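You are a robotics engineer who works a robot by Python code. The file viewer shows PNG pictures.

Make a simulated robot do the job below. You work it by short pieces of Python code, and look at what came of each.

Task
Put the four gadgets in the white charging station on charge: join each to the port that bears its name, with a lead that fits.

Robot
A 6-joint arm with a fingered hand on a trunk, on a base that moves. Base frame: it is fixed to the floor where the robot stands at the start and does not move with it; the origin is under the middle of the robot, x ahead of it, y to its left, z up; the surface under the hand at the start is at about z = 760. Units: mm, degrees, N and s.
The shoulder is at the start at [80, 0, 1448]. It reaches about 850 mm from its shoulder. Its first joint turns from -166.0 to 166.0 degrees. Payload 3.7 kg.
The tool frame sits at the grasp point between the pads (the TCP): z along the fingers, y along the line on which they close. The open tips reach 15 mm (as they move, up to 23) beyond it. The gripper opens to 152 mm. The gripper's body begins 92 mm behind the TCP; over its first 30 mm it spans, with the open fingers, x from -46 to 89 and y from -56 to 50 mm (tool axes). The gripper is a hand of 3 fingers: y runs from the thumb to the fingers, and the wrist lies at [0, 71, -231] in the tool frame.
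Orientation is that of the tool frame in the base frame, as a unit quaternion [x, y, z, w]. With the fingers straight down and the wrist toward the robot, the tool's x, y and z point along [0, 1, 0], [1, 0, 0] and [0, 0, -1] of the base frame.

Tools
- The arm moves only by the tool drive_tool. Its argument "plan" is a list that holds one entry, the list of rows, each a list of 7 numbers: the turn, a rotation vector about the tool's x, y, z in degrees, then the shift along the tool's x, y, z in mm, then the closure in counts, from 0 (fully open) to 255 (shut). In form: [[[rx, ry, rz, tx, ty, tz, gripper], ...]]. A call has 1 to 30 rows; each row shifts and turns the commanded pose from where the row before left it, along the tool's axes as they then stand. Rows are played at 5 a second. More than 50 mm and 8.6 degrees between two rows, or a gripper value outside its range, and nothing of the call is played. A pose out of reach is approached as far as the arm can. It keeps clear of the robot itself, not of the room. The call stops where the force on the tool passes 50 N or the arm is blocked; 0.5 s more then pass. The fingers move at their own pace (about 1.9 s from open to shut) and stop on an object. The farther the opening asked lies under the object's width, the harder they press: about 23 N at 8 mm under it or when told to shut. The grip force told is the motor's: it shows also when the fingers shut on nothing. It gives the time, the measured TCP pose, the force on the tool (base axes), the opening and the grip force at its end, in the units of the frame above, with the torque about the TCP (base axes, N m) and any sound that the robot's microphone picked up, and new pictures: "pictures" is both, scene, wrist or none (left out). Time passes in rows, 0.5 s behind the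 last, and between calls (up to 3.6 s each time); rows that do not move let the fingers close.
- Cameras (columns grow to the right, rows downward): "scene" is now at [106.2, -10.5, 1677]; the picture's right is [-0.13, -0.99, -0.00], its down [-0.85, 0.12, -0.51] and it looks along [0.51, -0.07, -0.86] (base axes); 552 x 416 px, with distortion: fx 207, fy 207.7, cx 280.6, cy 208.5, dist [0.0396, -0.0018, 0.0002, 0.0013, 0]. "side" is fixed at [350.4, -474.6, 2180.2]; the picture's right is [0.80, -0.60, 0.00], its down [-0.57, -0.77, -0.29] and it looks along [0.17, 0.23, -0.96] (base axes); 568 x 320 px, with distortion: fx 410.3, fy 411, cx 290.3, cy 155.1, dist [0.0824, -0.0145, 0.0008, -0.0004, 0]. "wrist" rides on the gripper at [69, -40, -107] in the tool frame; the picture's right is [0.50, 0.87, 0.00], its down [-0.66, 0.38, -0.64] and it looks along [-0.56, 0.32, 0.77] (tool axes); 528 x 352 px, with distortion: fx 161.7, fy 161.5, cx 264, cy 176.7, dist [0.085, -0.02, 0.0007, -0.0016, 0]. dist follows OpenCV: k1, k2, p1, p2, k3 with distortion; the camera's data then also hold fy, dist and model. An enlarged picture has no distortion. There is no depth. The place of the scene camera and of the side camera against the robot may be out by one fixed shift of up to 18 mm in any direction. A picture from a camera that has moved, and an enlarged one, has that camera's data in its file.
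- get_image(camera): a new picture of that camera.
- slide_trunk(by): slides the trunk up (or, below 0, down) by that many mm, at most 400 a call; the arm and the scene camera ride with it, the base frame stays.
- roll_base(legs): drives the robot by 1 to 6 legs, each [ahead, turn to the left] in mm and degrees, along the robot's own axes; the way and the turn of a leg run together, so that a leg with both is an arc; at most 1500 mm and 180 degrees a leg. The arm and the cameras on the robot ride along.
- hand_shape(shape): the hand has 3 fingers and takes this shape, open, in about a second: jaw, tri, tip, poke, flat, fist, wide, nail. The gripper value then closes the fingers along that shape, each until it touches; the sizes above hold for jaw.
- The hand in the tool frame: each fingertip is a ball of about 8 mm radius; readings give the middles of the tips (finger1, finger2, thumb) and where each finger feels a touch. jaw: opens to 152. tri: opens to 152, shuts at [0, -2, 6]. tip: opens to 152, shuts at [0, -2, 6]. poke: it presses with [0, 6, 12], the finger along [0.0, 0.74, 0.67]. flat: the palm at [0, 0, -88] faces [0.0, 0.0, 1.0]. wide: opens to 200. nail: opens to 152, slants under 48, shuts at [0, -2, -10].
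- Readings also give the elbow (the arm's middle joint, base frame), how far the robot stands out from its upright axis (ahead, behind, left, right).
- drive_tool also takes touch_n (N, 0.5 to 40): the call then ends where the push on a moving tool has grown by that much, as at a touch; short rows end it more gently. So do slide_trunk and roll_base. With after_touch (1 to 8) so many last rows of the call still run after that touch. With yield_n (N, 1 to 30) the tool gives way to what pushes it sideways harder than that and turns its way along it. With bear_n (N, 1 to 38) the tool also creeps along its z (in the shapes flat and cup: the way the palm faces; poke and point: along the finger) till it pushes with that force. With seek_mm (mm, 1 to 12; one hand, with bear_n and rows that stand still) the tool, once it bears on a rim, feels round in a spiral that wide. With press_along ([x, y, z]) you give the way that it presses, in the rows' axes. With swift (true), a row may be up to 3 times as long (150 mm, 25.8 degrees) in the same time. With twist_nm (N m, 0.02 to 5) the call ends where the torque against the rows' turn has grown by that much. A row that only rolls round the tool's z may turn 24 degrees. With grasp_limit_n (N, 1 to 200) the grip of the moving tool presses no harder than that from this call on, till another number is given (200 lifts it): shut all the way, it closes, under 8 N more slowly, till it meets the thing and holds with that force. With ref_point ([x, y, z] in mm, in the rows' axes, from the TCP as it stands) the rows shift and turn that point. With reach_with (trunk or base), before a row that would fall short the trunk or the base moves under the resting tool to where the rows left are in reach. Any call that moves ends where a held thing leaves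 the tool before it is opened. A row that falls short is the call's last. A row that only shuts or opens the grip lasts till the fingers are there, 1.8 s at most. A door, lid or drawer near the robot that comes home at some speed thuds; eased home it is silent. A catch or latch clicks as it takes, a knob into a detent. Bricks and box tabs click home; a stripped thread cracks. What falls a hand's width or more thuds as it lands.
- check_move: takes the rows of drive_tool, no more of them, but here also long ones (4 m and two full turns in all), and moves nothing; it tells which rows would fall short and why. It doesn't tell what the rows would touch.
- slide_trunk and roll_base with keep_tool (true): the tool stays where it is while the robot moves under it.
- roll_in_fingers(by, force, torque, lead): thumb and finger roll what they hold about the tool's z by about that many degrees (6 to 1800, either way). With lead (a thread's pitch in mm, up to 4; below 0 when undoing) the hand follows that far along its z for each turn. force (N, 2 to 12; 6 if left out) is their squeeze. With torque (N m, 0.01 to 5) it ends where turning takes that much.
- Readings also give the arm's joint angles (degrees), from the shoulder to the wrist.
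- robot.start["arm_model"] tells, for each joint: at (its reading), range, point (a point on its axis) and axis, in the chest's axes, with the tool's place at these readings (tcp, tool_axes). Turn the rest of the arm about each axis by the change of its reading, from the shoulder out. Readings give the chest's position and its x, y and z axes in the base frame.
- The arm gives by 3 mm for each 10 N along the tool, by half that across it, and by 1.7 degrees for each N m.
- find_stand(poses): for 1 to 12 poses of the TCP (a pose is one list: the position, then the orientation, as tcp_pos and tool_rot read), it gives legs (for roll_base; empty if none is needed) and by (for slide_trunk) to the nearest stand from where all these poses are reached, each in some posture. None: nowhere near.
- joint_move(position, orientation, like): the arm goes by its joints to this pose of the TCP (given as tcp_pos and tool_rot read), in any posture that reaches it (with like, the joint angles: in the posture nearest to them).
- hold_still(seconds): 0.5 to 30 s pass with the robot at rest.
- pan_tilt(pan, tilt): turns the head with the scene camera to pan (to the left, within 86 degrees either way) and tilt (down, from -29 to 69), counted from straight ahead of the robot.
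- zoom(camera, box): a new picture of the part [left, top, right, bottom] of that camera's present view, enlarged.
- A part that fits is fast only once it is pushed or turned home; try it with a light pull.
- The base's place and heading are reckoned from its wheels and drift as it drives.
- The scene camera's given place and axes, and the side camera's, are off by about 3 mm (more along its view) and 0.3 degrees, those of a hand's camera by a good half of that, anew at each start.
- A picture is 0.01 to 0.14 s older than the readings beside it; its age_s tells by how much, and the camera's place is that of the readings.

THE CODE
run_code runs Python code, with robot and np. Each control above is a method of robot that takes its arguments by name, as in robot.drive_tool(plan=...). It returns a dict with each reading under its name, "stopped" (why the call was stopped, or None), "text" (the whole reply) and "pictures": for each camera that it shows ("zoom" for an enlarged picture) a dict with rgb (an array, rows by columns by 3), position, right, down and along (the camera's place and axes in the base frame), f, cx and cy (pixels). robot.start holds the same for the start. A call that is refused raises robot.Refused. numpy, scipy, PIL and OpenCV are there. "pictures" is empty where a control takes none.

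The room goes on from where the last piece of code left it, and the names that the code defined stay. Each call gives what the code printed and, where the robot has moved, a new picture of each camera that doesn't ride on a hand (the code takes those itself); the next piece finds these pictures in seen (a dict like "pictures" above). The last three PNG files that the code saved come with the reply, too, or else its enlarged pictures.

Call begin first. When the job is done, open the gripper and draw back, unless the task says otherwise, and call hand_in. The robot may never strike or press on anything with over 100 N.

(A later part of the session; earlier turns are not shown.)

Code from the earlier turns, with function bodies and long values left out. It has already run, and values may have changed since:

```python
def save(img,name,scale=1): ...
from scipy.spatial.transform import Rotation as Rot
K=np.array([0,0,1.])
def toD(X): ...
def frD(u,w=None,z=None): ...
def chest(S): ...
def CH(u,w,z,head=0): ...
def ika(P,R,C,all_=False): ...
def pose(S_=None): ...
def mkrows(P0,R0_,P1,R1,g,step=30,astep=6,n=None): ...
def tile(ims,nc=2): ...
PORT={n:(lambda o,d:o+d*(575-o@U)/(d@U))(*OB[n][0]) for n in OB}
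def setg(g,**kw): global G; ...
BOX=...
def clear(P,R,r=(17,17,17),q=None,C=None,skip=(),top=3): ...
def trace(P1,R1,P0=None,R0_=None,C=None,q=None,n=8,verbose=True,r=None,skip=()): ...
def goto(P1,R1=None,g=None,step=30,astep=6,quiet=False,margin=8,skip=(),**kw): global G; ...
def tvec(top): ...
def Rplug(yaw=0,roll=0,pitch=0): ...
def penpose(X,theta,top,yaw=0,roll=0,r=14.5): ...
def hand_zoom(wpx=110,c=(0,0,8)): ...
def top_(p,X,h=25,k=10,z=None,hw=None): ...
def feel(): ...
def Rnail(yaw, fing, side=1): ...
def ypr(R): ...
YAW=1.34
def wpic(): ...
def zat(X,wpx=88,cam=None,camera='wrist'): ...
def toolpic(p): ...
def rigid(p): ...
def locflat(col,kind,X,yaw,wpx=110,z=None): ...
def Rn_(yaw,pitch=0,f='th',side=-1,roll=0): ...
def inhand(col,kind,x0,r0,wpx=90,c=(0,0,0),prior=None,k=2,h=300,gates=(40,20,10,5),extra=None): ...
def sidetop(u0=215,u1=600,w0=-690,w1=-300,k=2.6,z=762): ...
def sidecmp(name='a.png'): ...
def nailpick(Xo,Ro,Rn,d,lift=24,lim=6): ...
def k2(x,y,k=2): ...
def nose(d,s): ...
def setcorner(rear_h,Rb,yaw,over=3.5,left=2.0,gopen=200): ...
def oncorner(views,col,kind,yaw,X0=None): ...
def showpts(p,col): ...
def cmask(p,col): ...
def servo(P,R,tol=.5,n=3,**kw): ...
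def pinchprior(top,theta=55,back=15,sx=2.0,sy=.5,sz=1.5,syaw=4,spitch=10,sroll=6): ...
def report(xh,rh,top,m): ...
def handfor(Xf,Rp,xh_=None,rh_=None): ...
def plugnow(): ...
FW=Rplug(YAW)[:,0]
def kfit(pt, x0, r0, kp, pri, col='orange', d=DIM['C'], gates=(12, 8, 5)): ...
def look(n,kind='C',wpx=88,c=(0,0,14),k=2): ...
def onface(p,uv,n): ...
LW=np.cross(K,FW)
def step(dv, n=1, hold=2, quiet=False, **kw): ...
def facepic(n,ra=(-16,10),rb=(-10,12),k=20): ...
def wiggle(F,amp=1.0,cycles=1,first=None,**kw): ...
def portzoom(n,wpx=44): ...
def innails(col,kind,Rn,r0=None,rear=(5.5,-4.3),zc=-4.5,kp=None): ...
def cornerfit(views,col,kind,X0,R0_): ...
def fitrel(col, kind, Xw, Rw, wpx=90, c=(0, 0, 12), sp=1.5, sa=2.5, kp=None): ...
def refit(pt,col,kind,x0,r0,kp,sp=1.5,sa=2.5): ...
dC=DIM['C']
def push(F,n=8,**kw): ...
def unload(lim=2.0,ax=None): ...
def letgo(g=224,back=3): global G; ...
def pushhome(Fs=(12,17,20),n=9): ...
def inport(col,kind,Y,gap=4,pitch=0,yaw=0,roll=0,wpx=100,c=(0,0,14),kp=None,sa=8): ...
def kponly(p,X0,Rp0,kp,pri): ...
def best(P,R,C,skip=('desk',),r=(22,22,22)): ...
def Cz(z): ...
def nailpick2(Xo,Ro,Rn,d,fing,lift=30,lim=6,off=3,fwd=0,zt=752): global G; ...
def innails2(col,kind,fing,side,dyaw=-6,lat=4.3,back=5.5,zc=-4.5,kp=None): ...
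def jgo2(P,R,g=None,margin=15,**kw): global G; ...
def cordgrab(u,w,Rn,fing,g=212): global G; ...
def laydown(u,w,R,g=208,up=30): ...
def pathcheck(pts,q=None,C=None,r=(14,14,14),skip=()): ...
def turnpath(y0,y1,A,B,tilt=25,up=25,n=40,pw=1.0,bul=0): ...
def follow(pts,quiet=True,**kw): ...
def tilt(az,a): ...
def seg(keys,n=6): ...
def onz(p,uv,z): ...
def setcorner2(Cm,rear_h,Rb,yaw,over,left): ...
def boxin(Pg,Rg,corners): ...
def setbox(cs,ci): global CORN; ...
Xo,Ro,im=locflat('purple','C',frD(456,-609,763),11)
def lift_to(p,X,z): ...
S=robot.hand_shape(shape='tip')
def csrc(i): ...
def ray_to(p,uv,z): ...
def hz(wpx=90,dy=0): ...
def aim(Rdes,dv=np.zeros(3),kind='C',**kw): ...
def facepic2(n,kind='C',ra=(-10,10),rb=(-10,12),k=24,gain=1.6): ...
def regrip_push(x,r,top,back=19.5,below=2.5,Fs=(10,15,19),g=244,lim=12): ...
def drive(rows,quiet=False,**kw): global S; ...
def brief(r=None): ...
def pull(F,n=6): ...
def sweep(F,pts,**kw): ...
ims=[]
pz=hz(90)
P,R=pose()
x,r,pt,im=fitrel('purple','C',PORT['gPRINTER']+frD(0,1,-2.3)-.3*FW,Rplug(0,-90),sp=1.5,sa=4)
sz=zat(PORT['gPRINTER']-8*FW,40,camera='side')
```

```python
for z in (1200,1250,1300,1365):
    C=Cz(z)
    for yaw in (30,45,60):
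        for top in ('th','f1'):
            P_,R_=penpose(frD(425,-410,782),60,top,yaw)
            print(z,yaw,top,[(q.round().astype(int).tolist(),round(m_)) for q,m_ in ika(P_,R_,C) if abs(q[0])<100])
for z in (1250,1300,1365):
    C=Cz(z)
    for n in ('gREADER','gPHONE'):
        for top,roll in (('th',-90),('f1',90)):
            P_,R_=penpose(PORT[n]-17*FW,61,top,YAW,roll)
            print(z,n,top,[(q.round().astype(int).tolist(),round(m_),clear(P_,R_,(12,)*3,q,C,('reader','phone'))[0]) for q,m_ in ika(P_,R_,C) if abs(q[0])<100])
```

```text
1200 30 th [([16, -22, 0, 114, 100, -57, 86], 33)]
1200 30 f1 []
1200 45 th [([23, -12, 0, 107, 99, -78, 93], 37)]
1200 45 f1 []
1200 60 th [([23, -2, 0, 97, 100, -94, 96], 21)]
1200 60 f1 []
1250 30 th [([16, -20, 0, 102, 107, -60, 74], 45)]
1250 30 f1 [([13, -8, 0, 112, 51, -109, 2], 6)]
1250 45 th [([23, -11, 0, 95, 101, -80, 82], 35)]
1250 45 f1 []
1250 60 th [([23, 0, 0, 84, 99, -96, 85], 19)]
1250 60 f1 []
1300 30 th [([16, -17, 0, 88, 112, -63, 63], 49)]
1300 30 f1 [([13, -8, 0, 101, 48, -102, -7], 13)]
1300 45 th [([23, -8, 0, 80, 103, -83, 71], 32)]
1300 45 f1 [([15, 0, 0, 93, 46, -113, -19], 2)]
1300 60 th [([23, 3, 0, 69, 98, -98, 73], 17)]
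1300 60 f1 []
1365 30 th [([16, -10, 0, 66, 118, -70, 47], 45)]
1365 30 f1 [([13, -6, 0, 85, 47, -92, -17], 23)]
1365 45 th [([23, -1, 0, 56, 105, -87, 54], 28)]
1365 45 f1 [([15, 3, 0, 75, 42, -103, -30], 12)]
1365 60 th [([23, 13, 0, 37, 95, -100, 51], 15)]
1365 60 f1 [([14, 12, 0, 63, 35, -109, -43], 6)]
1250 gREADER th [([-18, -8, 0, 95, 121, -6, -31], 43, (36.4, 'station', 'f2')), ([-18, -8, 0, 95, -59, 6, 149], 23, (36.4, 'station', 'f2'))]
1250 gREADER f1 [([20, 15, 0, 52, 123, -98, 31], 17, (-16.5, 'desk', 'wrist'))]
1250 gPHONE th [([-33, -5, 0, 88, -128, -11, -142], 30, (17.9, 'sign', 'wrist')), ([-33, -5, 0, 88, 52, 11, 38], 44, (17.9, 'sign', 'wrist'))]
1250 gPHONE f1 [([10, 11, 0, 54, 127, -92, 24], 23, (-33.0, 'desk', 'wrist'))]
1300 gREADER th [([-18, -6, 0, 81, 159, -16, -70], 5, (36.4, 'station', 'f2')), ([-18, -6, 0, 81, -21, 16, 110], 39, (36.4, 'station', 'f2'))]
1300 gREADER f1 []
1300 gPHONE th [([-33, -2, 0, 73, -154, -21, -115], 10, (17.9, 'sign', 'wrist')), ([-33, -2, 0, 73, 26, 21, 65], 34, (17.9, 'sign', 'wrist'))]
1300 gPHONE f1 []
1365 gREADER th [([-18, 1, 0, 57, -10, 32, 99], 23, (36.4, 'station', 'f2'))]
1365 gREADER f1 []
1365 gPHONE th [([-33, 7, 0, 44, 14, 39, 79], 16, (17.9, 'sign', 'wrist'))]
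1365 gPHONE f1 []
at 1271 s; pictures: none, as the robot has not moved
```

```python
print(toD(chest(S)[0]),[j['range'] for j in robot.start['arm_model']['joints']] if 'joints' in robot.start['arm_model'] else robot.start['arm_model'].keys())
for du in (-40,0,40):
  for w in (-453,-400,-350,-300):
    for z in (1120,1180,1240):
        C=CH(70+du,w,z,-11);o=[]
        for n in ('gREADER','gPHONE'):
            P_,R_=penpose(PORT[n]-17*FW,61,'th',YAW,-90)
            ss=[(q,m_) for q,m_ in ika(P_,R_,C) if abs(q[0])<100 and q[5]<0]
            if ss:
                q,m_=ss[0];o.append('%s q5 %4d q6 %4d m %3d c %s'%(n[1:3],q[4],q[5],m_,clear(P_,R_,(12,)*3,q,C,('reader','phone'))[0]))
            else: o.append('none')
        print(du,w,z,' | '.join(o))
```

```text
[  -9.37 -435.5  1302.3 ] dict_keys(['at', 'range', 'point', 'axis', 'slides', 'tcp', 'tool_axes'])
-40 -453 1120 RE q5   -1 q6  -24 m  19 c (10.0, 'desk', 'arm') | PH q5  -39 q6  -26 m  25 c (-0.6, 'desk', 'arm')
-40 -453 1180 RE q5   -2 q6  -11 m  31 c (36.4, 'station', 'f2') | PH q5  -64 q6  -18 m  18 c (17.9, 'sign', 'wrist')
-40 -453 1240 none | PH q5 -106 q6  -17 m   8 c (17.9, 'sign', 'wrist')
-40 -400 1120 RE q5   31 q6  -28 m  18 c (11.1, 'desk', 'arm') | PH q5  -10 q6  -21 m  22 c (2.6, 'desk', 'arm')
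-40 -400 1180 RE q5   52 q6  -17 m  30 c (36.4, 'station', 'f2') | PH q5  -27 q6   -8 m  34 c (17.9, 'sign', 'wrist')
-40 -400 1240 RE q5   98 q6  -14 m  44 c (36.4, 'station', 'f2') | PH q5 -143 q6   -6 m  20 c (17.9, 'sign', 'wrist')
-40 -350 1120 RE q5   51 q6  -36 m  19 c (9.5, 'desk', 'arm') | PH q5   25 q6  -22 m  21 c (5.0, 'desk', 'arm')
-40 -350 1180 RE q5   69 q6  -29 m  31 c (36.4, 'station', 'f2') | PH q5   53 q6  -12 m  33 c (17.9, 'sign', 'wrist')
-40 -350 1240 RE q5   93 q6  -27 m  45 c (36.4, 'station', 'f2') | PH q5  120 q6  -11 m  43 c (17.9, 'sign', 'wrist')
-40 -300 1120 RE q5   62 q6  -45 m  22 c (7.4, 'desk', 'arm') | PH q5   50 q6  -30 m  22 c (3.9, 'desk', 'arm')
-40 -300 1180 RE q5   76 q6  -41 m  34 c (36.4, 'station', 'f2') | PH q5   73 q6  -24 m  34 c (17.9, 'sign', 'wrist')
-40 -300 1240 RE q5   91 q6  -39 m  47 c (36.4, 'station', 'f2') | PH q5  102 q6  -24 m  48 c (17.9, 'sign', 'wrist')
0 -453 1120 RE q5   -8 q6  -23 m  14 c (13.5, 'desk', 'arm') | PH q5  -49 q6  -29 m  20 c (1.3, 'desk', 'arm')
0 -453 1180 RE q5  -20 q6   -9 m  26 c (36.4, 'station', 'f2') | PH q5  -73 q6  -23 m  10 c (17.9, 'sign', 'wrist')
0 -453 1240 RE q5 -135 q6   -4 m  28 c (36.4, 'station', 'f2') | PH q5 -104 q6  -22 m   7 c (17.9, 'sign', 'wrist')
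0 -400 1120 RE q5   33 q6  -26 m  13 c (15.6, 'desk', 'arm') | PH q5  -22 q6  -20 m  17 c (5.8, 'desk', 'arm')
0 -400 1180 RE q5   59 q6  -16 m  25 c (36.4, 'station', 'f2') | PH q5  -53 q6   -9 m  29 c (17.9, 'sign', 'wrist')
0 -400 1240 RE q5  104 q6  -14 m  39 c (36.4, 'station', 'f2') | PH q5 -131 q6  -10 m  32 c (17.9, 'sign', 'wrist')
0 -350 1120 RE q5   56 q6  -38 m  14 c (12.8, 'desk', 'arm') | PH q5   26 q6  -20 m  16 c (9.6, 'desk', 'arm')
0 -350 1180 RE q5   74 q6  -32 m  26 c (36.4, 'station', 'f2') | PH q5   60 q6  -10 m  29 c (17.9, 'sign', 'wrist')
0 -350 1240 RE q5   95 q6  -31 m  40 c (36.4, 'station', 'f2') | PH q5  129 q6  -11 m  34 c (17.9, 'sign', 'wrist')
0 -300 1120 RE q5   67 q6  -49 m  17 c (7.3, 'desk', 'arm') | PH q5   56 q6  -31 m  17 c (7.8, 'desk', 'arm')
0 -300 1180 RE q5   79 q6  -45 m  29 c (36.4, 'station', 'f2') | PH q5   79 q6  -26 m  29 c (17.9, 'sign', 'wrist')
0 -300 1240 RE q5   92 q6  -45 m  42 c (36.4, 'station', 'f2') | PH q5  104 q6  -27 m  43 c (17.9, 'sign', 'wrist')
40 -453 1120 RE q5  -22 q6  -21 m   9 c (19.6, 'desk', 'arm') | PH q5  -60 q6  -34 m  16 c (0.7, 'desk', 'arm')
40 -453 1180 RE q5  -52 q6  -10 m  22 c (36.4, 'station', 'f2') | PH q5  -80 q6  -30 m   2 c (17.9, 'sign', 'wrist')
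40 -453 1240 RE q5 -126 q6  -10 m  29 c (36.4, 'station', 'f2') | PH q5 -102 q6  -30 m   6 c (17.9, 'sign', 'wrist')
40 -400 1120 RE q5   39 q6  -24 m   9 c (23.3, 'desk', 'arm') | PH q5  -39 q6  -21 m  13 c (11.1, 'desk', 'arm')
40 -400 1180 RE q5   70 q6  -16 m  21 c (36.4, 'station', 'f2') | PH q5  -76 q6  -13 m   5 c (17.9, 'sign', 'wrist')
40 -400 1240 RE q5  113 q6  -16 m  35 c (36.4, 'station', 'f2') | PH q5 -123 q6  -16 m  27 c (17.9, 'sign', 'wrist')
40 -350 1120 RE q5   64 q6  -41 m  10 c (18.4, 'desk', 'arm') | PH q5   27 q6  -17 m  12 c (17.2, 'desk', 'arm')
40 -350 1180 RE q5   81 q6  -36 m  22 c (36.4, 'station', 'f2') | PH q5   75 q6   -8 m  25 c (17.9, 'sign', 'wrist')
40 -350 1240 RE q5   97 q6  -36 m  36 c (36.4, 'station', 'f2') | PH q5  142 q6  -12 m  21 c (17.9, 'sign', 'wrist')
40 -300 1120 RE q5   73 q6  -55 m  13 c (5.9, 'desk', 'arm') | PH q5   65 q6  -33 m  12 c (14.0, 'desk', 'arm')
40 -300 1180 RE q5   83 q6  -53 m  25 c (36.4, 'station', 'f2') | PH q5   85 q6  -30 m  25 c (17.9, 'sign', 'wrist')
40 -300 1240 RE q5   93 q6  -52 m  39 c (36.4, 'station', 'f2') | PH q5  106 q6  -31 m  39 c (17.9, 'sign', 'wrist')
at 1271 s; pictures: none, as the robot has not moved
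```

```python
step(-40*FW+40*LW+40*K,3,0,True)
print(clear(*pose(),(84,84,84)))
S=robot.hand_shape(shape='nail');G=0;setg(210,grasp_limit_n=200)
Pn,Rn=frD(428,-402,840),Rn_(-34)
print([(q.round(),round(m_)) for q,m_ in ika(Pn,Rn,chest(S))])
jgo2(Pn,Rn)
goto(frD(426,-402,795),Rn,step=15,quiet=True)
Xo,Ro,im=locflat('orange','C',frD(436,-406,763),-40)
print(toD(Xo),ypr(Ro));save(im,'a.png');save(wpic()['rgb'],'b.png',2)
```

```text
[(51.2, 'desk', 'f2'), (54.4, 'ear', 'f2'), (58.6, 'reader', 'th')]
[]
Traceback (most recent call last):
  File "code263", line 6, in <module>
    jgo2(Pn,Rn)
    ~~~~^^^^^^^
  File "code182", line 6, in jgo2
    if not ss: raise Exception('no ik')
               ^^^^^^^^^^^^^^^^^^^^^^^^
Exception: no ik
at 1276 s; pictures: scene, side
```

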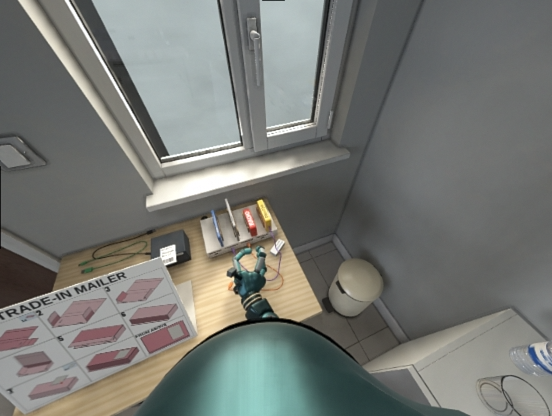

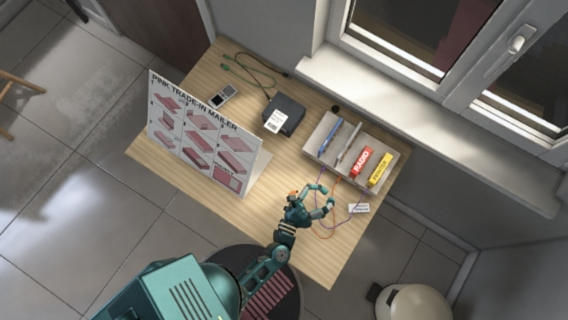

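```python
for z in (1300,1340,1380,1410):
    for yaw in (-40,-34,-25,20,60,70):
        print(z,yaw,[[(q.round().astype(int).tolist(),round(m_)) for q,m_ in ika(frD(428,-402,zz),Rn_(yaw),Cz(z)) if abs(q[0])<100] for zz in (755,800)])
```

```text
1300 -40 [[], []]
1300 -34 [[], []]
1300 -25 [[], []]
1300 20 [[([-30, 9, 0, 92, -40, -98, -98], 17)], [([-30, 10, 0, 100, -42, -105, -104], 10)]]
1300 60 [[([-27, 2, 0, 101, -29, -75, -134], 38)], [([-27, 3, 0, 110, -28, -83, -138], 32)]]
1300 70 [[([-25, 1, 0, 103, -22, -70, -145], 27)], [([-25, 2, 0, 111, -21, -79, -148], 24)]]
1340 -40 [[], []]
1340 -34 [[], []]
1340 -25 [[([-27, 19, 0, 69, -32, -114, -55], 1)], []]
1340 20 [[([-30, 9, 0, 83, -40, -91, -92], 24)], [([-30, 9, 0, 93, -41, -99, -99], 16)]]
1340 60 [[([-27, 2, 0, 93, -30, -67, -129], 43)], [([-27, 2, 0, 102, -28, -76, -134], 38)]]
1340 70 [[([-25, 0, 0, 94, -24, -62, -141], 31)], [([-25, 1, 0, 104, -22, -71, -145], 27)]]
1380 -40 [[([-26, 24, 0, 52, -23, -109, -37], 6)], []]
1380 -34 [[([-26, 23, 0, 54, -26, -107, -42], 8)], []]
1380 -25 [[([-27, 21, 0, 57, -30, -105, -50], 10)], [([-27, 19, 0, 71, -32, -115, -56], 0)]]
1380 20 [[([-30, 11, 0, 73, -40, -84, -86], 31)], [([-30, 9, 0, 84, -40, -92, -93], 23)]]
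1380 60 [[([-27, 3, 0, 83, -32, -60, -124], 48)], [([-27, 2, 0, 94, -30, -68, -130], 42)]]
1380 70 [[([-25, 1, 0, 85, -26, -54, -136], 36), ([-25, 1, 0, 85, 154, 54, 44], 1)], [([-25, 0, 0, 95, -24, -63, -141], 31)]]
1410 -40 [[([-26, 29, 0, 37, -22, -99, -32], 16)], [([-26, 23, 0, 57, -24, -113, -39], 2)]]
1410 -34 [[([-26, 27, 0, 40, -25, -98, -37], 17)], [([-26, 22, 0, 59, -27, -111, -44], 4)]]
1410 -25 [[([-27, 25, 0, 44, -29, -96, -45], 19)], [([-27, 20, 0, 62, -31, -108, -52], 7)]]
1410 20 [[([-30, 13, 0, 63, -41, -78, -81], 37)], [([-30, 10, 0, 77, -40, -87, -89], 28)]]
1410 60 [[([-27, 4, 0, 74, -35, -54, -119], 53), ([-27, 4, 0, 74, 145, 54, 61], 1)], [([-27, 2, 0, 87, -31, -62, -126], 46)]]
1410 70 [[([-25, 3, 0, 76, -29, -48, -132], 40), ([-25, 3, 0, 76, 151, 48, 48], 7)], [([-25, 1, 0, 88, -25, -57, -138], 34)]]
at 1276 s; pictures: none, as the robot has not moved
```

```python
S=robot.slide_trunk(by=110)
jgo2(frD(428,-402,850),Rn_(25))
goto(frD(426,-402,792),Rn_(10),step=15,quiet=True)
goto(frD(426,-402,788),Rn_(-28),step=15,astep=6)
Xo,Ro,im=locflat('orange','C',frD(436,-406,763),-40)
print(toD(Xo),ypr(Ro));save(im,'a.png');save(wpic()['rgb'],'b.png',2)
```

```text
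via [array([ -5., -37.,   0., 129.,  92., -36., -36.]), array([-26., -16.,   0., 121., -17., -82., -88.])] (28.6, 'sign', 'f2')
t1288  | D [ 429.8 -403.5  852.6] F [ 0.7 -1.3  1. ] T [-0.01 -0.01  0.02] grip 26.4 0.0 q [ -30.    9.    0.   89.  -40.  -92. -100.] 
   0.12 [-30.   9.   0.  88. -40. -92. -98.] 23 [ 152. -422. 1081.] [ 402. -338. 1076.] [(33.3, 'sign', 'wrist'), (87.0, 'desk', 'th')]
   0.25 [-30.   9.   0.  86. -40. -92. -95.] 23 [ 154. -422. 1082.] [ 404. -337. 1068.] [(27.8, 'sign', 'wrist'), (79.4, 'desk', 'th')]
   0.38 [-30.   9.   0.  83. -40. -92. -92.] 23 [ 156. -421. 1082.] [ 405. -336. 1061.] [(22.9, 'sign', 'wrist'), (71.8, 'desk', 'th')]
   0.5 [-30.  10.   0.  81. -40. -92. -90.] 23 [ 159. -420. 1083.] [ 407. -335. 1053.] [(18.4, 'sign', 'wrist'), (64.3, 'desk', 'th')]
   0.62 [-30.  10.   0.  79. -40. -91. -87.] 24 [ 161. -419. 1084.] [ 409. -334. 1045.] [(14.0, 'sign', 'wrist'), (56.7, 'desk', 'th')]
   0.75 [-30.  11.   0.  76. -40. -91. -84.] 24 [ 164. -418. 1085.] [ 410. -334. 1038.] [(9.9, 'sign', 'wrist'), (49.1, 'desk', 'th')]
   0.88 [-30.  12.   0.  74. -40. -91. -82.] 24 [ 168. -416. 1086.] [ 412. -333. 1030.] [(6.0, 'sign', 'wrist'), (41.6, 'desk', 'th')]
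   1.0 [-30.  12.   0.  71. -39. -91. -79.] 24 [ 172. -415. 1087.] [ 414. -332. 1023.] [(2.3, 'sign', 'wrist'), (34.0, 'desk', 'f1')]
Traceback (most recent call last):
  File "code265", line 3, in <module>
    goto(frD(426,-402,792),Rn_(10),step=15,quiet=True)
    ~~~~^^^^^^^^^^^^^^^^^^^^^^^^^^^^^^^^^^^^^^^^^^^^^^
  File "code26", line 29, in goto
    trace(P1,R1,skip=skip); raise Exception('refused path: joint margin %s clearance %s'%(m,c))
                            ^^^^^^^^^^^^^^^^^^^^^^^^^^^^^^^^^^^^^^^^^^^^^^^^^^^^^^^^^^^^^^^^^^^
Exception: refused path: joint margin 22.92664365285229 clearance (2.3, 'sign', 'wrist')
at 1288 s; pictures: scene, side
```

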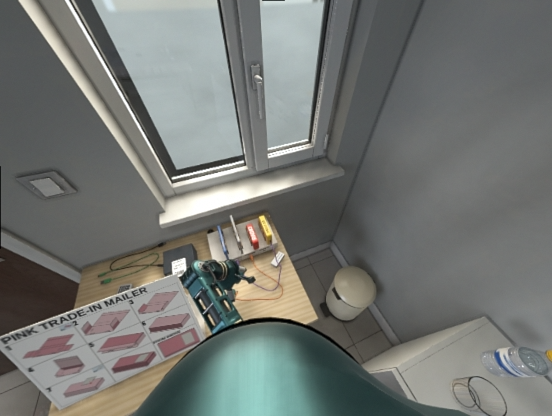

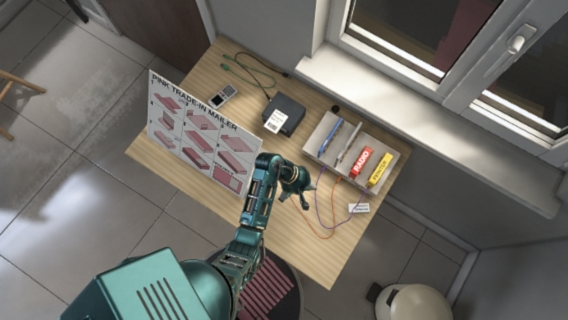

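```python
goto(frD(420,-490,890),Rn_(40),step=25,quiet=True)
print(clear(*pose(),(84,84,84)))
S=robot.hand_shape(shape='tip');G=0;setg(210,grasp_limit_n=200)
for yaw in (95,100,150,195,200):
    print(yaw,[[(q.round().astype(int).tolist(),round(m_),clear(frD(u_,w_,780),Rn_(yaw),(8,)*3,q,chest(S),('desk',))[0]) for q,m_ in ika(frD(u_,w_,780),Rn_(yaw),chest(S)) if abs(q[0])<100] for u_,w_ in ((428,-402),(392,-437))])
```

```text
[(86.7, 'p2', 'th'), (89.4, 'radio', 'th'), (99.0, 'printer', 'th')]
95 [[], []]
100 [[], [([-12, -7, 0, 91, 9, -45, 167], 5, (95.8, 'p1', 'th'))]]
150 [[([-9, 5, 0, 78, 38, -67, 108], 48, (36.1, 'phone', 'cam'))], [([-2, 0, 0, 84, 39, -72, 102], 43, (73.4, 'phone', 'cam'))]]
195 [[([-8, 16, 0, 63, 38, -93, 69], 22, (66.6, 'p1', 'f1'))], [([-2, 9, 0, 72, 36, -99, 66], 16, (89.1, 'sign', 'cam'))]]
200 [[([-9, 17, 0, 61, 37, -95, 65], 20, (67.0, 'p1', 'f1'))], [([-3, 10, 0, 71, 35, -101, 62], 14, (82.2, 'sign', 'cam'))]]
at 1293 s; pictures: scene, side
```

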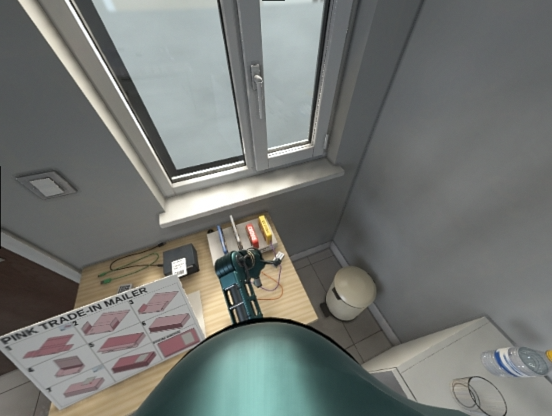

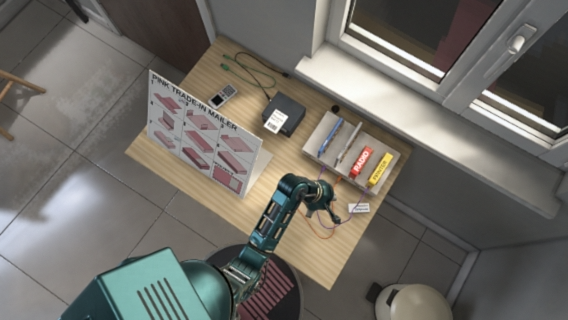

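```python
jgo2(frD(425,-430,850),Rn_(132))
goto(frD(428,-400,805),Rn_(130),step=15,quiet=True)
Xo,Ro,im=locflat('orange','C',frD(436,-406,763),-40)
print(toD(Xo),ypr(Ro));save(im,'a.png');save(wpic()['rgb'],'b.png',2)
```

```text
via [array([-14.,  -6.,   0., 117., -23., -81., -91.]), array([ -8.,  -7.,   0., 112.,  20., -74.,  92.])] (53.0, 'reader', 'th')
t1308  | D [ 425.8 -429.4  851.2] F [ 0.2  0.8 -0.6] T [-0.02 -0.02  0.02] grip 27.3 0.1 q [ -6.   1.   0.  99.  30. -72. 131.] 
fit D [ 437.  -405.3  763.1] ypr [-41.7  -0.2   0. ] n [133] cost 6.4 sd [0.34 0.2  0.3  0.5  0.7  0.78] {} off mm [[0.0, 0.0]]
[ 436.96 -405.29  763.15] [-41.74  -0.16   0.03]
at 1309 s; pictures: scene, side, a.png, b.png
```

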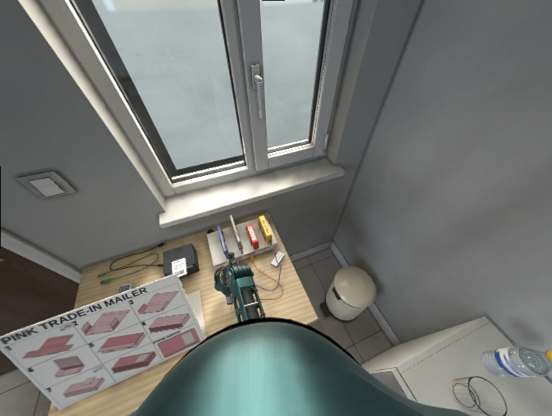

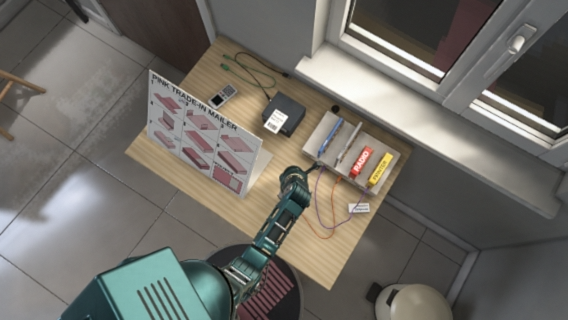

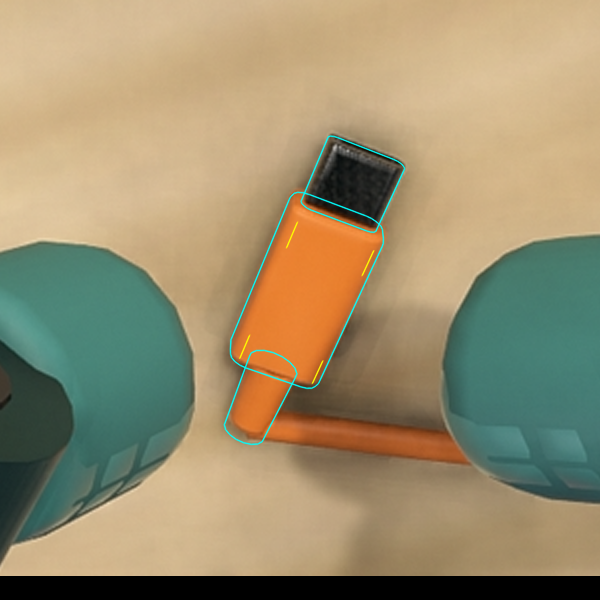

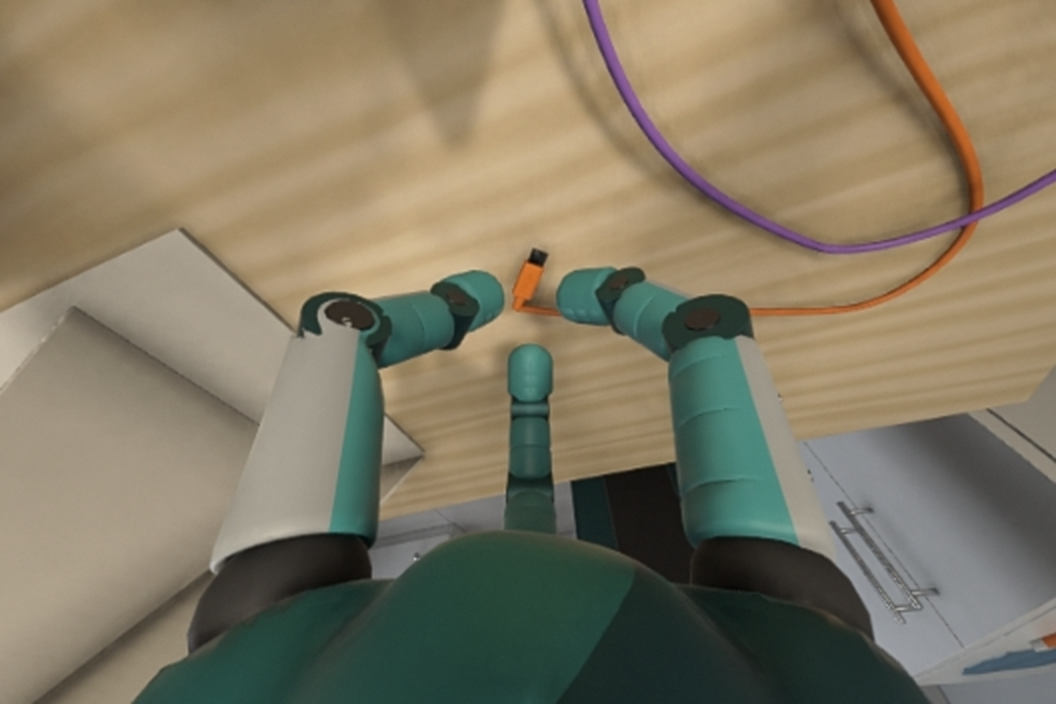

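```python
def pressdrag(cen,R0_,cen1,R1_,top=766,F=2.5,off=(0,4,0),stepmm=4):
    global G
    setg(252,grasp_limit_n=200)
    P=cen-R0_@np.array(off,float);P[2]=top+14+8
    goto(P,R0_,margin=0,skip=('desk',),step=8,quiet=True)
    P[2]=top+14-4;goto(P,R0_,margin=-9,skip=('desk',),step=1.2,touch_n=1.5,quiet=True);feel()
    P0,Rr=pose();P1=cen1-R1_@np.array(off,float);P1[2]=P0[2]
    print(trace(P1,R1_,verbose=False,skip=('desk',)))
    rows=mkrows(P0,Rr,P1,R1_,G,stepmm,4)
    drive([[0,0,0,0,0,0,G]]*2+rows,bear_n=F);feel()
    step(25*K,4,1,True)
pressdrag(Xo-9.3*Ro[:,0],Rn_(129),frD(388,-440,0),Rn_(199))
setg(205)
save(wpic()['rgb'],'b.png',2)
```

```text
t1314 STOP: stopped in row 8: the force on the tool changed by as much as was aske | D [ 434.4 -397.2  781.8] F [ 0.3 -0.6  0.2] T [0.   0.01 0.01] grip 0.0 23.0 q [-13.   3.   0.  81.  29. -54. 132.] 
tips [[5.9, 3.1, 5.9], [-5.7, 3.2, 7.8], [-0.4, -6.2, 6.8]] touch None
  tipsD [[435.6, -403.7, 775.9], [428.3, -394.7, 774.0], [439.0, -393.0, 775.0]]  touchD []
(np.float64(13.899155936127357), (38.3, 'phone', 'cam'))
t1319  | D [ 386.5 -436.6  779.6] F [ 0.4 -0.5  0.8] T [0.03 0.01 0.03] grip 0.0 17.9 q [  -2.    9.    0.   73.   35. -101.   63.] 
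tips [[5.7, 3.0, 8.0], [-6.1, 2.6, 6.6], [0.2, -6.4, 6.3]] touch None
  tipsD [[392.9, -437.5, 771.6], [381.7, -441.1, 773.0], [384.6, -430.5, 773.3]]  touchD []
at 1321 s; pictures: scene, side, b.png
```

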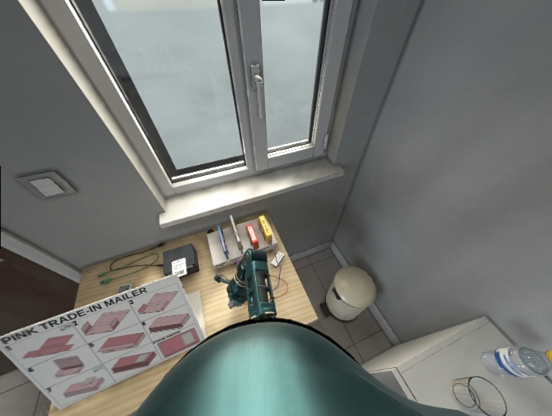

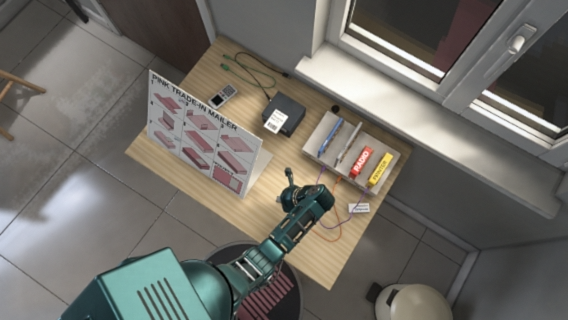

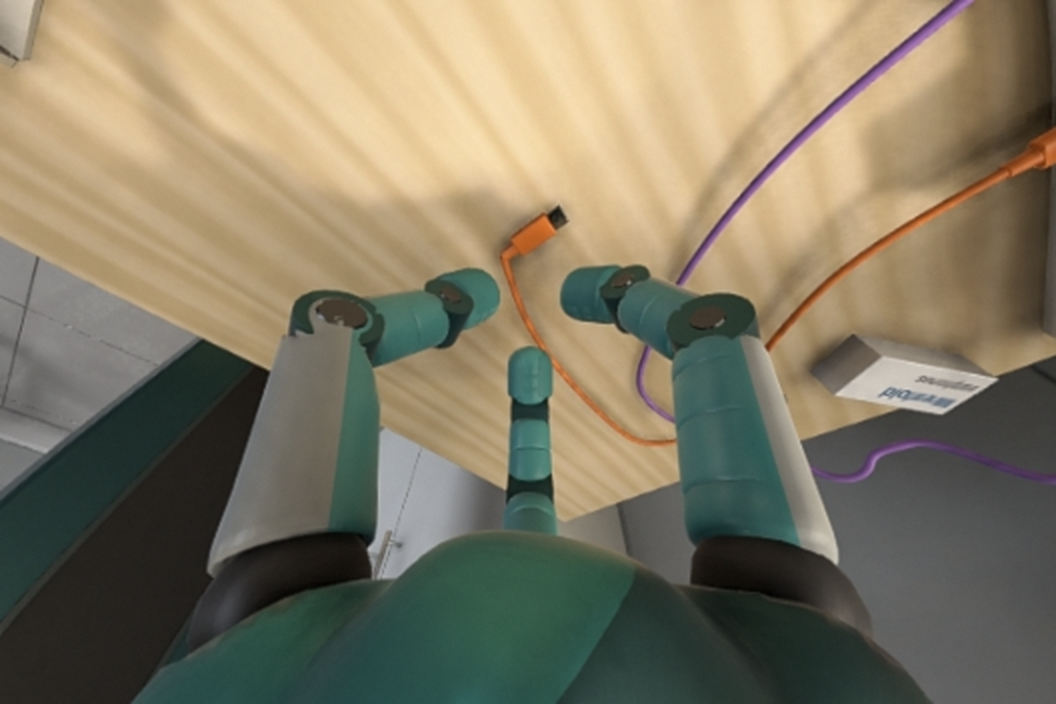

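```python
p=rigid(wpic());X=onz(p,np.array([550,222])/2,763);X2=onz(p,np.array([512,250])/2,763);d_=toD(X-X2);yw=np.degrees(np.arctan2(d_[1],d_[0]));print(toD(X),yw)
Xo,Ro,im=locflat('orange','C',X,yw);save(im,'a.png')
save(top_(p,frD(420,-470,762),130,3.4),'b.png')
```

```text
[ 410.79 -419.86  763.  ] -4.41146143955462
fit D [ 410.4 -419.8  763.2] ypr [-4.9 -0.2  0. ] n [165] cost 11.2 sd [0.23 0.21 0.3  0.5  0.7  0.77] {} off mm [[0.0, 0.0]]
at 1321 s; pictures: a.png, b.png
```

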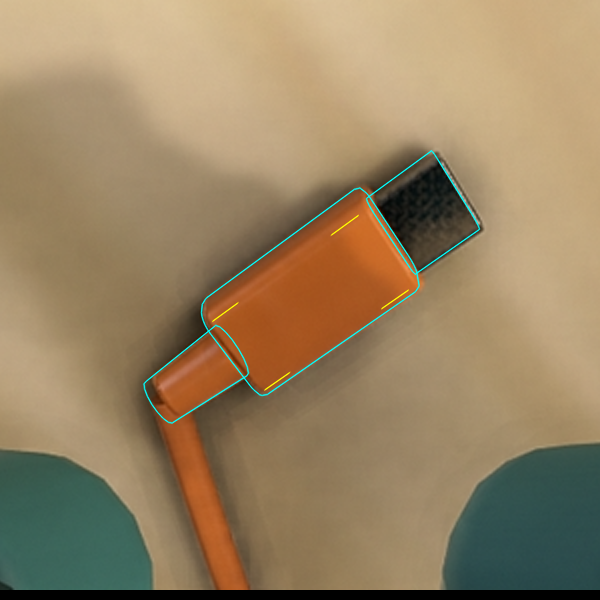

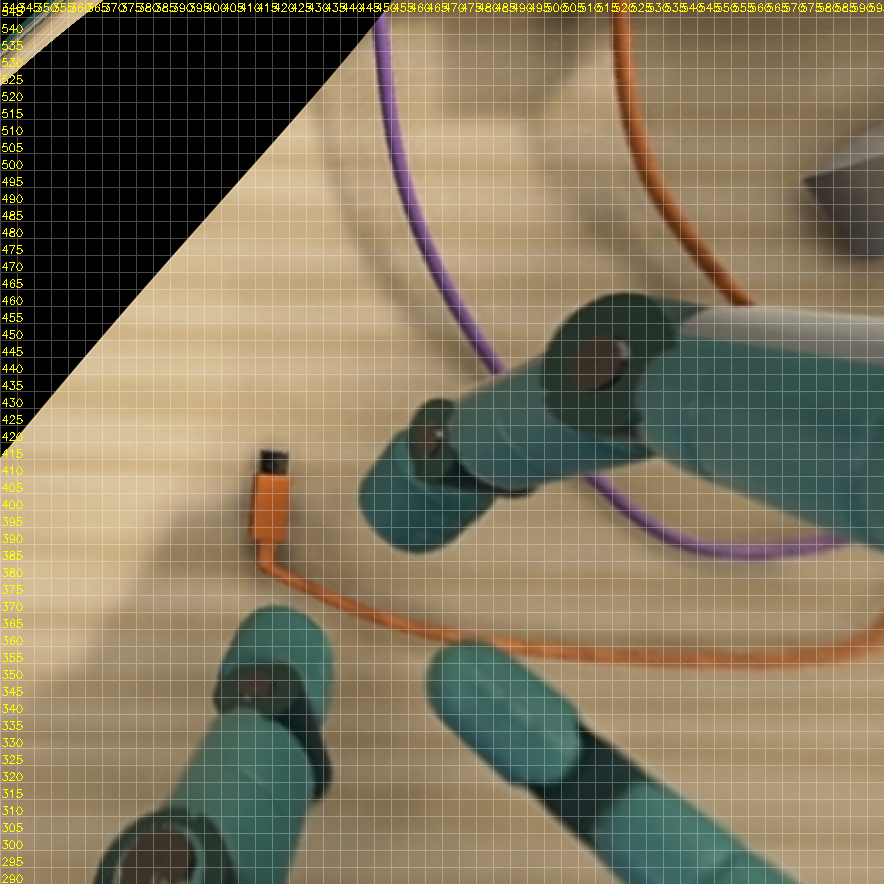

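```python
def pressdrag(cen,R0_,cen1,R1_,top=766,F=3,off=(0,3.2,0),stepmm=3):
    global G
    setg(251,grasp_limit_n=200)
    P=cen-R0_@np.array(off,float);P[2]=top+14+8
    goto(P,R0_,margin=0,skip=('desk',),step=8,quiet=True)
    P[2]=top+14+1.5;goto(P,R0_,margin=-9,skip=('desk',),step=2,quiet=True)
    drive([[0,0,0,0,0,0,G]]*8,bear_n=F);feel();i0=hz(90)['rgb']
    P0,Rr=pose();P1=cen1-R1_@np.array(off,float);P1[2]=P0[2]
    print(trace(P1,R1_,verbose=False,skip=('desk',)))
    rows=mkrows(P0,Rr,P1,R1_,G,stepmm,4)
    drive(rows,bear_n=F);feel();i1=hz(90)['rgb']
    step(25*K,4,1,True);return tile([i0,i1])
goto(frD(400,-420,805),Rn_(118),step=15,quiet=True)
Xo,Ro,im=locflat('orange','C',Xo,-5)
R0x=Rn_(118);f=R0x.T@Ro[:,0];print('plug axis in tool',f)
# pair parallel to the plug: its midpoint lies opposite the third finger
third=min(('f1','f2','th'),key=lambda t:abs(tvec(t)@f));print(third)
im=pressdrag(Xo-9.3*Ro[:,0],R0x,frD(386,-417,0),Rn_(190),off=-3.3*tvec(third))
setg(205);save(im,'a.png')
save(wpic()['rgb'],'b.png',2)
```

```text
fit D [ 411.1 -419.1  763.2] ypr [-4.2 -0.2 -0.1] n [142] cost 12.0 sd [0.33 0.25 0.3  0.5  0.7  1.01] {} off mm [[0.0, 0.0]]
plug axis in tool [ 0.53 -0.85  0.  ]
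f1
t1330  | D [ 400.8 -420.3  780.7] F [-1.6  0.4  3.7] T [ 0.04 -0.03 -0.02] grip 0.2 22.8 q [-10.  -4.   0.  89.  24. -51. 142.] mean F [-0.5 -0.1  2.9]
tips [[6.3, 3.1, 6.1], [-6.3, 3.4, 6.2], [-0.2, -5.1, 6.0]] touch None
  tipsD [[400.9, -427.3, 774.6], [394.8, -416.3, 774.5], [405.2, -417.8, 774.7]]  touchD []
(np.float64(20.441315910433175), (68.0, 'phone', 'cam'))
t1334  | D [ 389.1 -419.   779.7] F [ 0.5 -0.5  3.9] T [ 0.02 -0.02 -0.01] grip 0.2 23.2 q [ -5.   7.   0.  76.  38. -95.  73.] 
tips [[6.3, 3.1, 6.1], [-6.3, 3.4, 6.2], [0.2, -5.7, 7.4]] touch None
  tipsD [[395.9, -421.0, 773.7], [383.5, -423.5, 773.5], [388.4, -413.4, 772.3]]  touchD []
at 1336 s; pictures: scene, side, a.png, b.png
```

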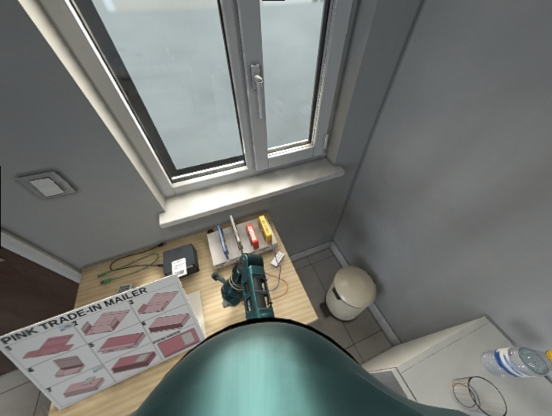

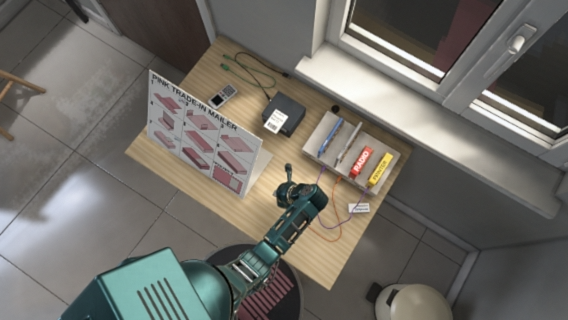

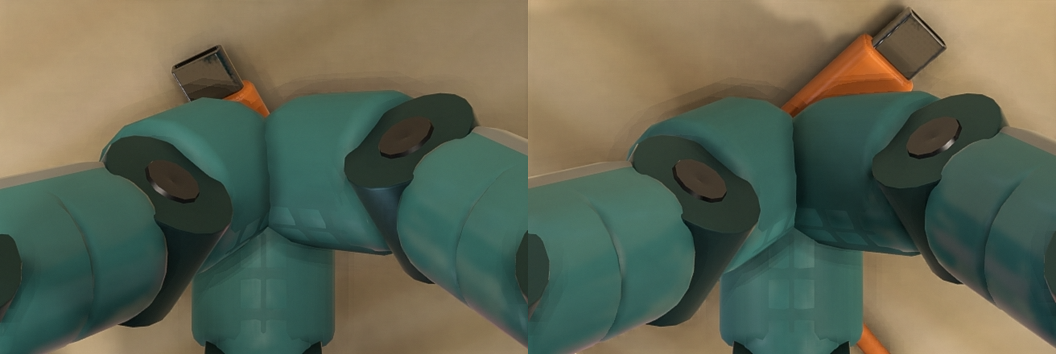

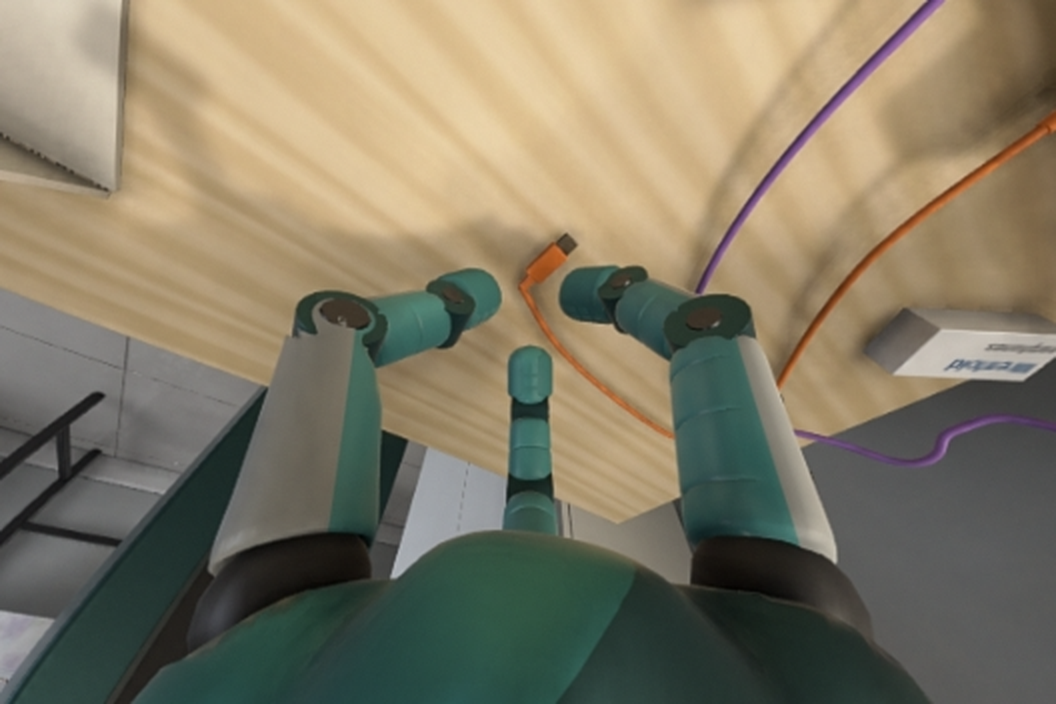

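```python
def whichfinger(Rh,yaw,side=-1):
    return min(('f1','f2','th'),key=lambda t:Rot.from_matrix(Rnail(yaw,t,side).T@Rh).magnitude())
goto(frD(400,-450,860),Rn_(130),step=25,quiet=True)
print(clear(*pose(),(84,84,84)))
S=robot.hand_shape(shape='nail');G=0;setg(208,grasp_limit_n=200)
goto(frD(396,-419,795),Rn_(121),step=15,quiet=True)
Xo,Ro,im=locflat('orange','C',frD(406,-419,763),-5);save(im,'a.png')
yw=ypr(Ro)[0]+6;fg=whichfinger(Rn_(121),yw);Rn=Rnail(yw,fg,-1);print(fg,yw)
i0=nailpick2(Xo,Ro,Rn,dC,fg,lift=12)
save(tile([i0,hand_zoom(110,(0,0,0))['rgb']]),'b.png')
```

```text
[(83.2, 'reader', 'cam'), (85.6, 'desk', 'f1'), (90.2, 'phone', 'th')]
fit D [ 409.4 -419.6  763.2] ypr [-3.2 -0.3 -0.1] n [152] cost 12.9 sd [0.3  0.23 0.3  0.5  0.69 0.9 ] {} off mm [[0.0, 0.0]]
f1 2.8238515455459137
t1348 STOP: stopped in row 12: the force on the tool changed by as much as was ask | D [ 402.6 -417.3  758.2] F [-0.4  0.8  2.8] T [-0.04 -0.01  0.  ] grip 27.4 0.1 q [-10.  -2.   0.  82.  28. -48. 133.] 
tips [[20.0, 10.9, -10.1], [-19.3, 11.1, -9.7], [-0.2, -21.3, -9.5]] touch [[19.5, 11.3, -2.2], [-19.5, 11.3, -1.6], [-0.3, -21.8, -0.9]]
  tipsD [[404.3, -440.0, 768.3], [382.8, -407.1, 767.8], [420.4, -405.6, 767.8]]  touchD [[403.7, -439.8, 760.4], [382.6, -407.1, 759.7], [420.8, -405.2, 759.2]]
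t1352  | D [ 402.  -417.5  767. ] F [0.4 0.5 0.8] T [-0.03  0.02 -0.02] grip 12.3 5.0 q [-10.  -3.   0.  85.  28. -50. 134.] 
tips [[12.0, 7.3, -10.4], [-12.1, 6.6, -10.4], [0.0, -14.0, -10.6]] touch [[8.2, 2.4, -5.9], [-6.1, 7.0, -6.3], [5.2, -8.7, -5.7]]
  tipsD [[402.4, -431.6, 777.4], [389.9, -410.9, 777.4], [413.8, -409.9, 777.6]]  touchD [[404.4, -425.7, 772.9], [392.8, -416.2, 773.3], [412.1, -417.2, 772.7]]
at 1352 s; pictures: scene, side, a.png, b.png
```

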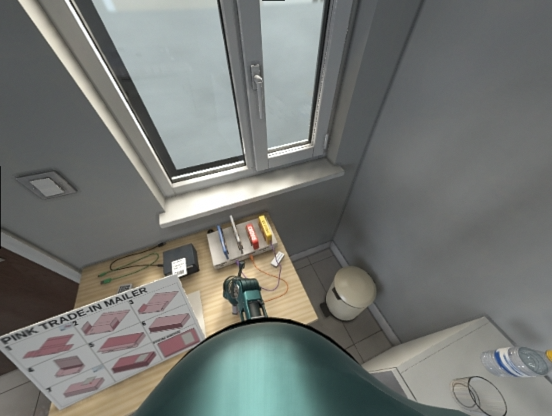

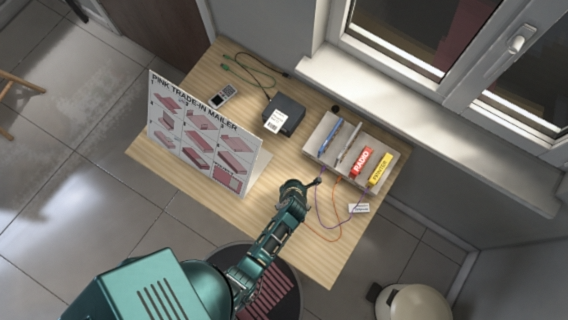

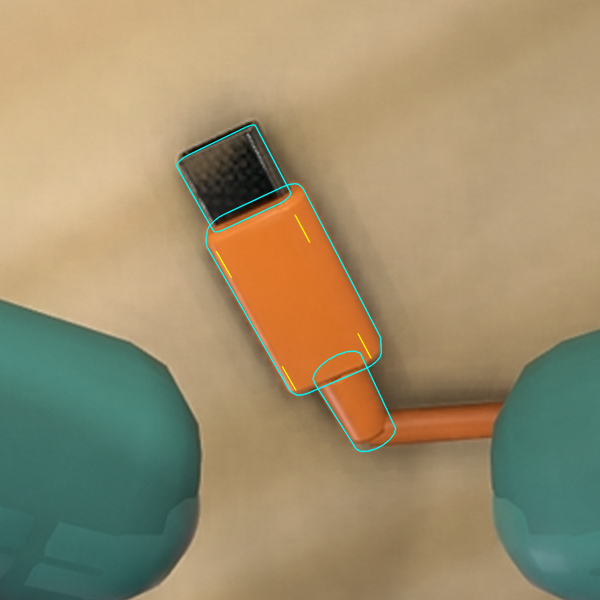

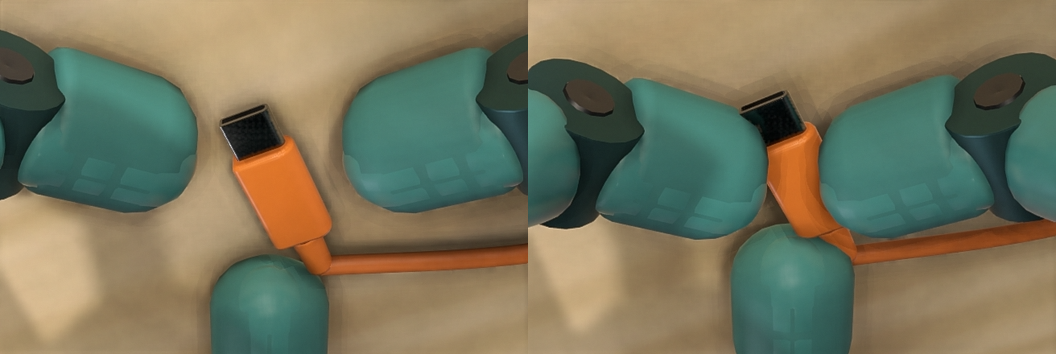

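```python
goto(frD(390,-410,772),Rn_(184),step=8,astep=6,margin=0,skip=('desk',),quiet=True)
i=laydown(390,-410,Rn_(184),g=208,up=40)
save(wpic()['rgb'],'b.png',2)
for yaw in (170,180,190):
    for tip in (frD(529,-665,0),frD(502,-607,0)):
        R_=Rn_(yaw);P_=tip-84*(R_@tvec('th'));P_[2]=777
        SH=S['shape'];print(yaw,toD(P_).round(),[(q.round().astype(int).tolist(),round(m_),clear(P_,R_,(84,)*3,q,chest(S),('desk','ear'))[:2]) for q,m_ in ika(P_,R_,chest(S)) if abs(q[0])<100])
```

```text
t1358 STOP: stopped in row 7: the force on the tool changed by as much as was aske | D [ 387.9 -411.4  757.9] F [ 0.4 -0.1  0.7] T [-0.04 -0.02 -0.01] grip 12.2 5.8 q [ -6.   7.   0.  71.  39. -86.  75.] 
170 [ 514. -748.  777.] []
170 [ 487. -690.  777.] []
180 [ 529. -749.  777.] []
180 [ 502. -691.  777.] []
190 [ 544. -748.  777.] []
190 [ 517. -690.  777.] []
at 1362 s; pictures: scene, side, b.png
```

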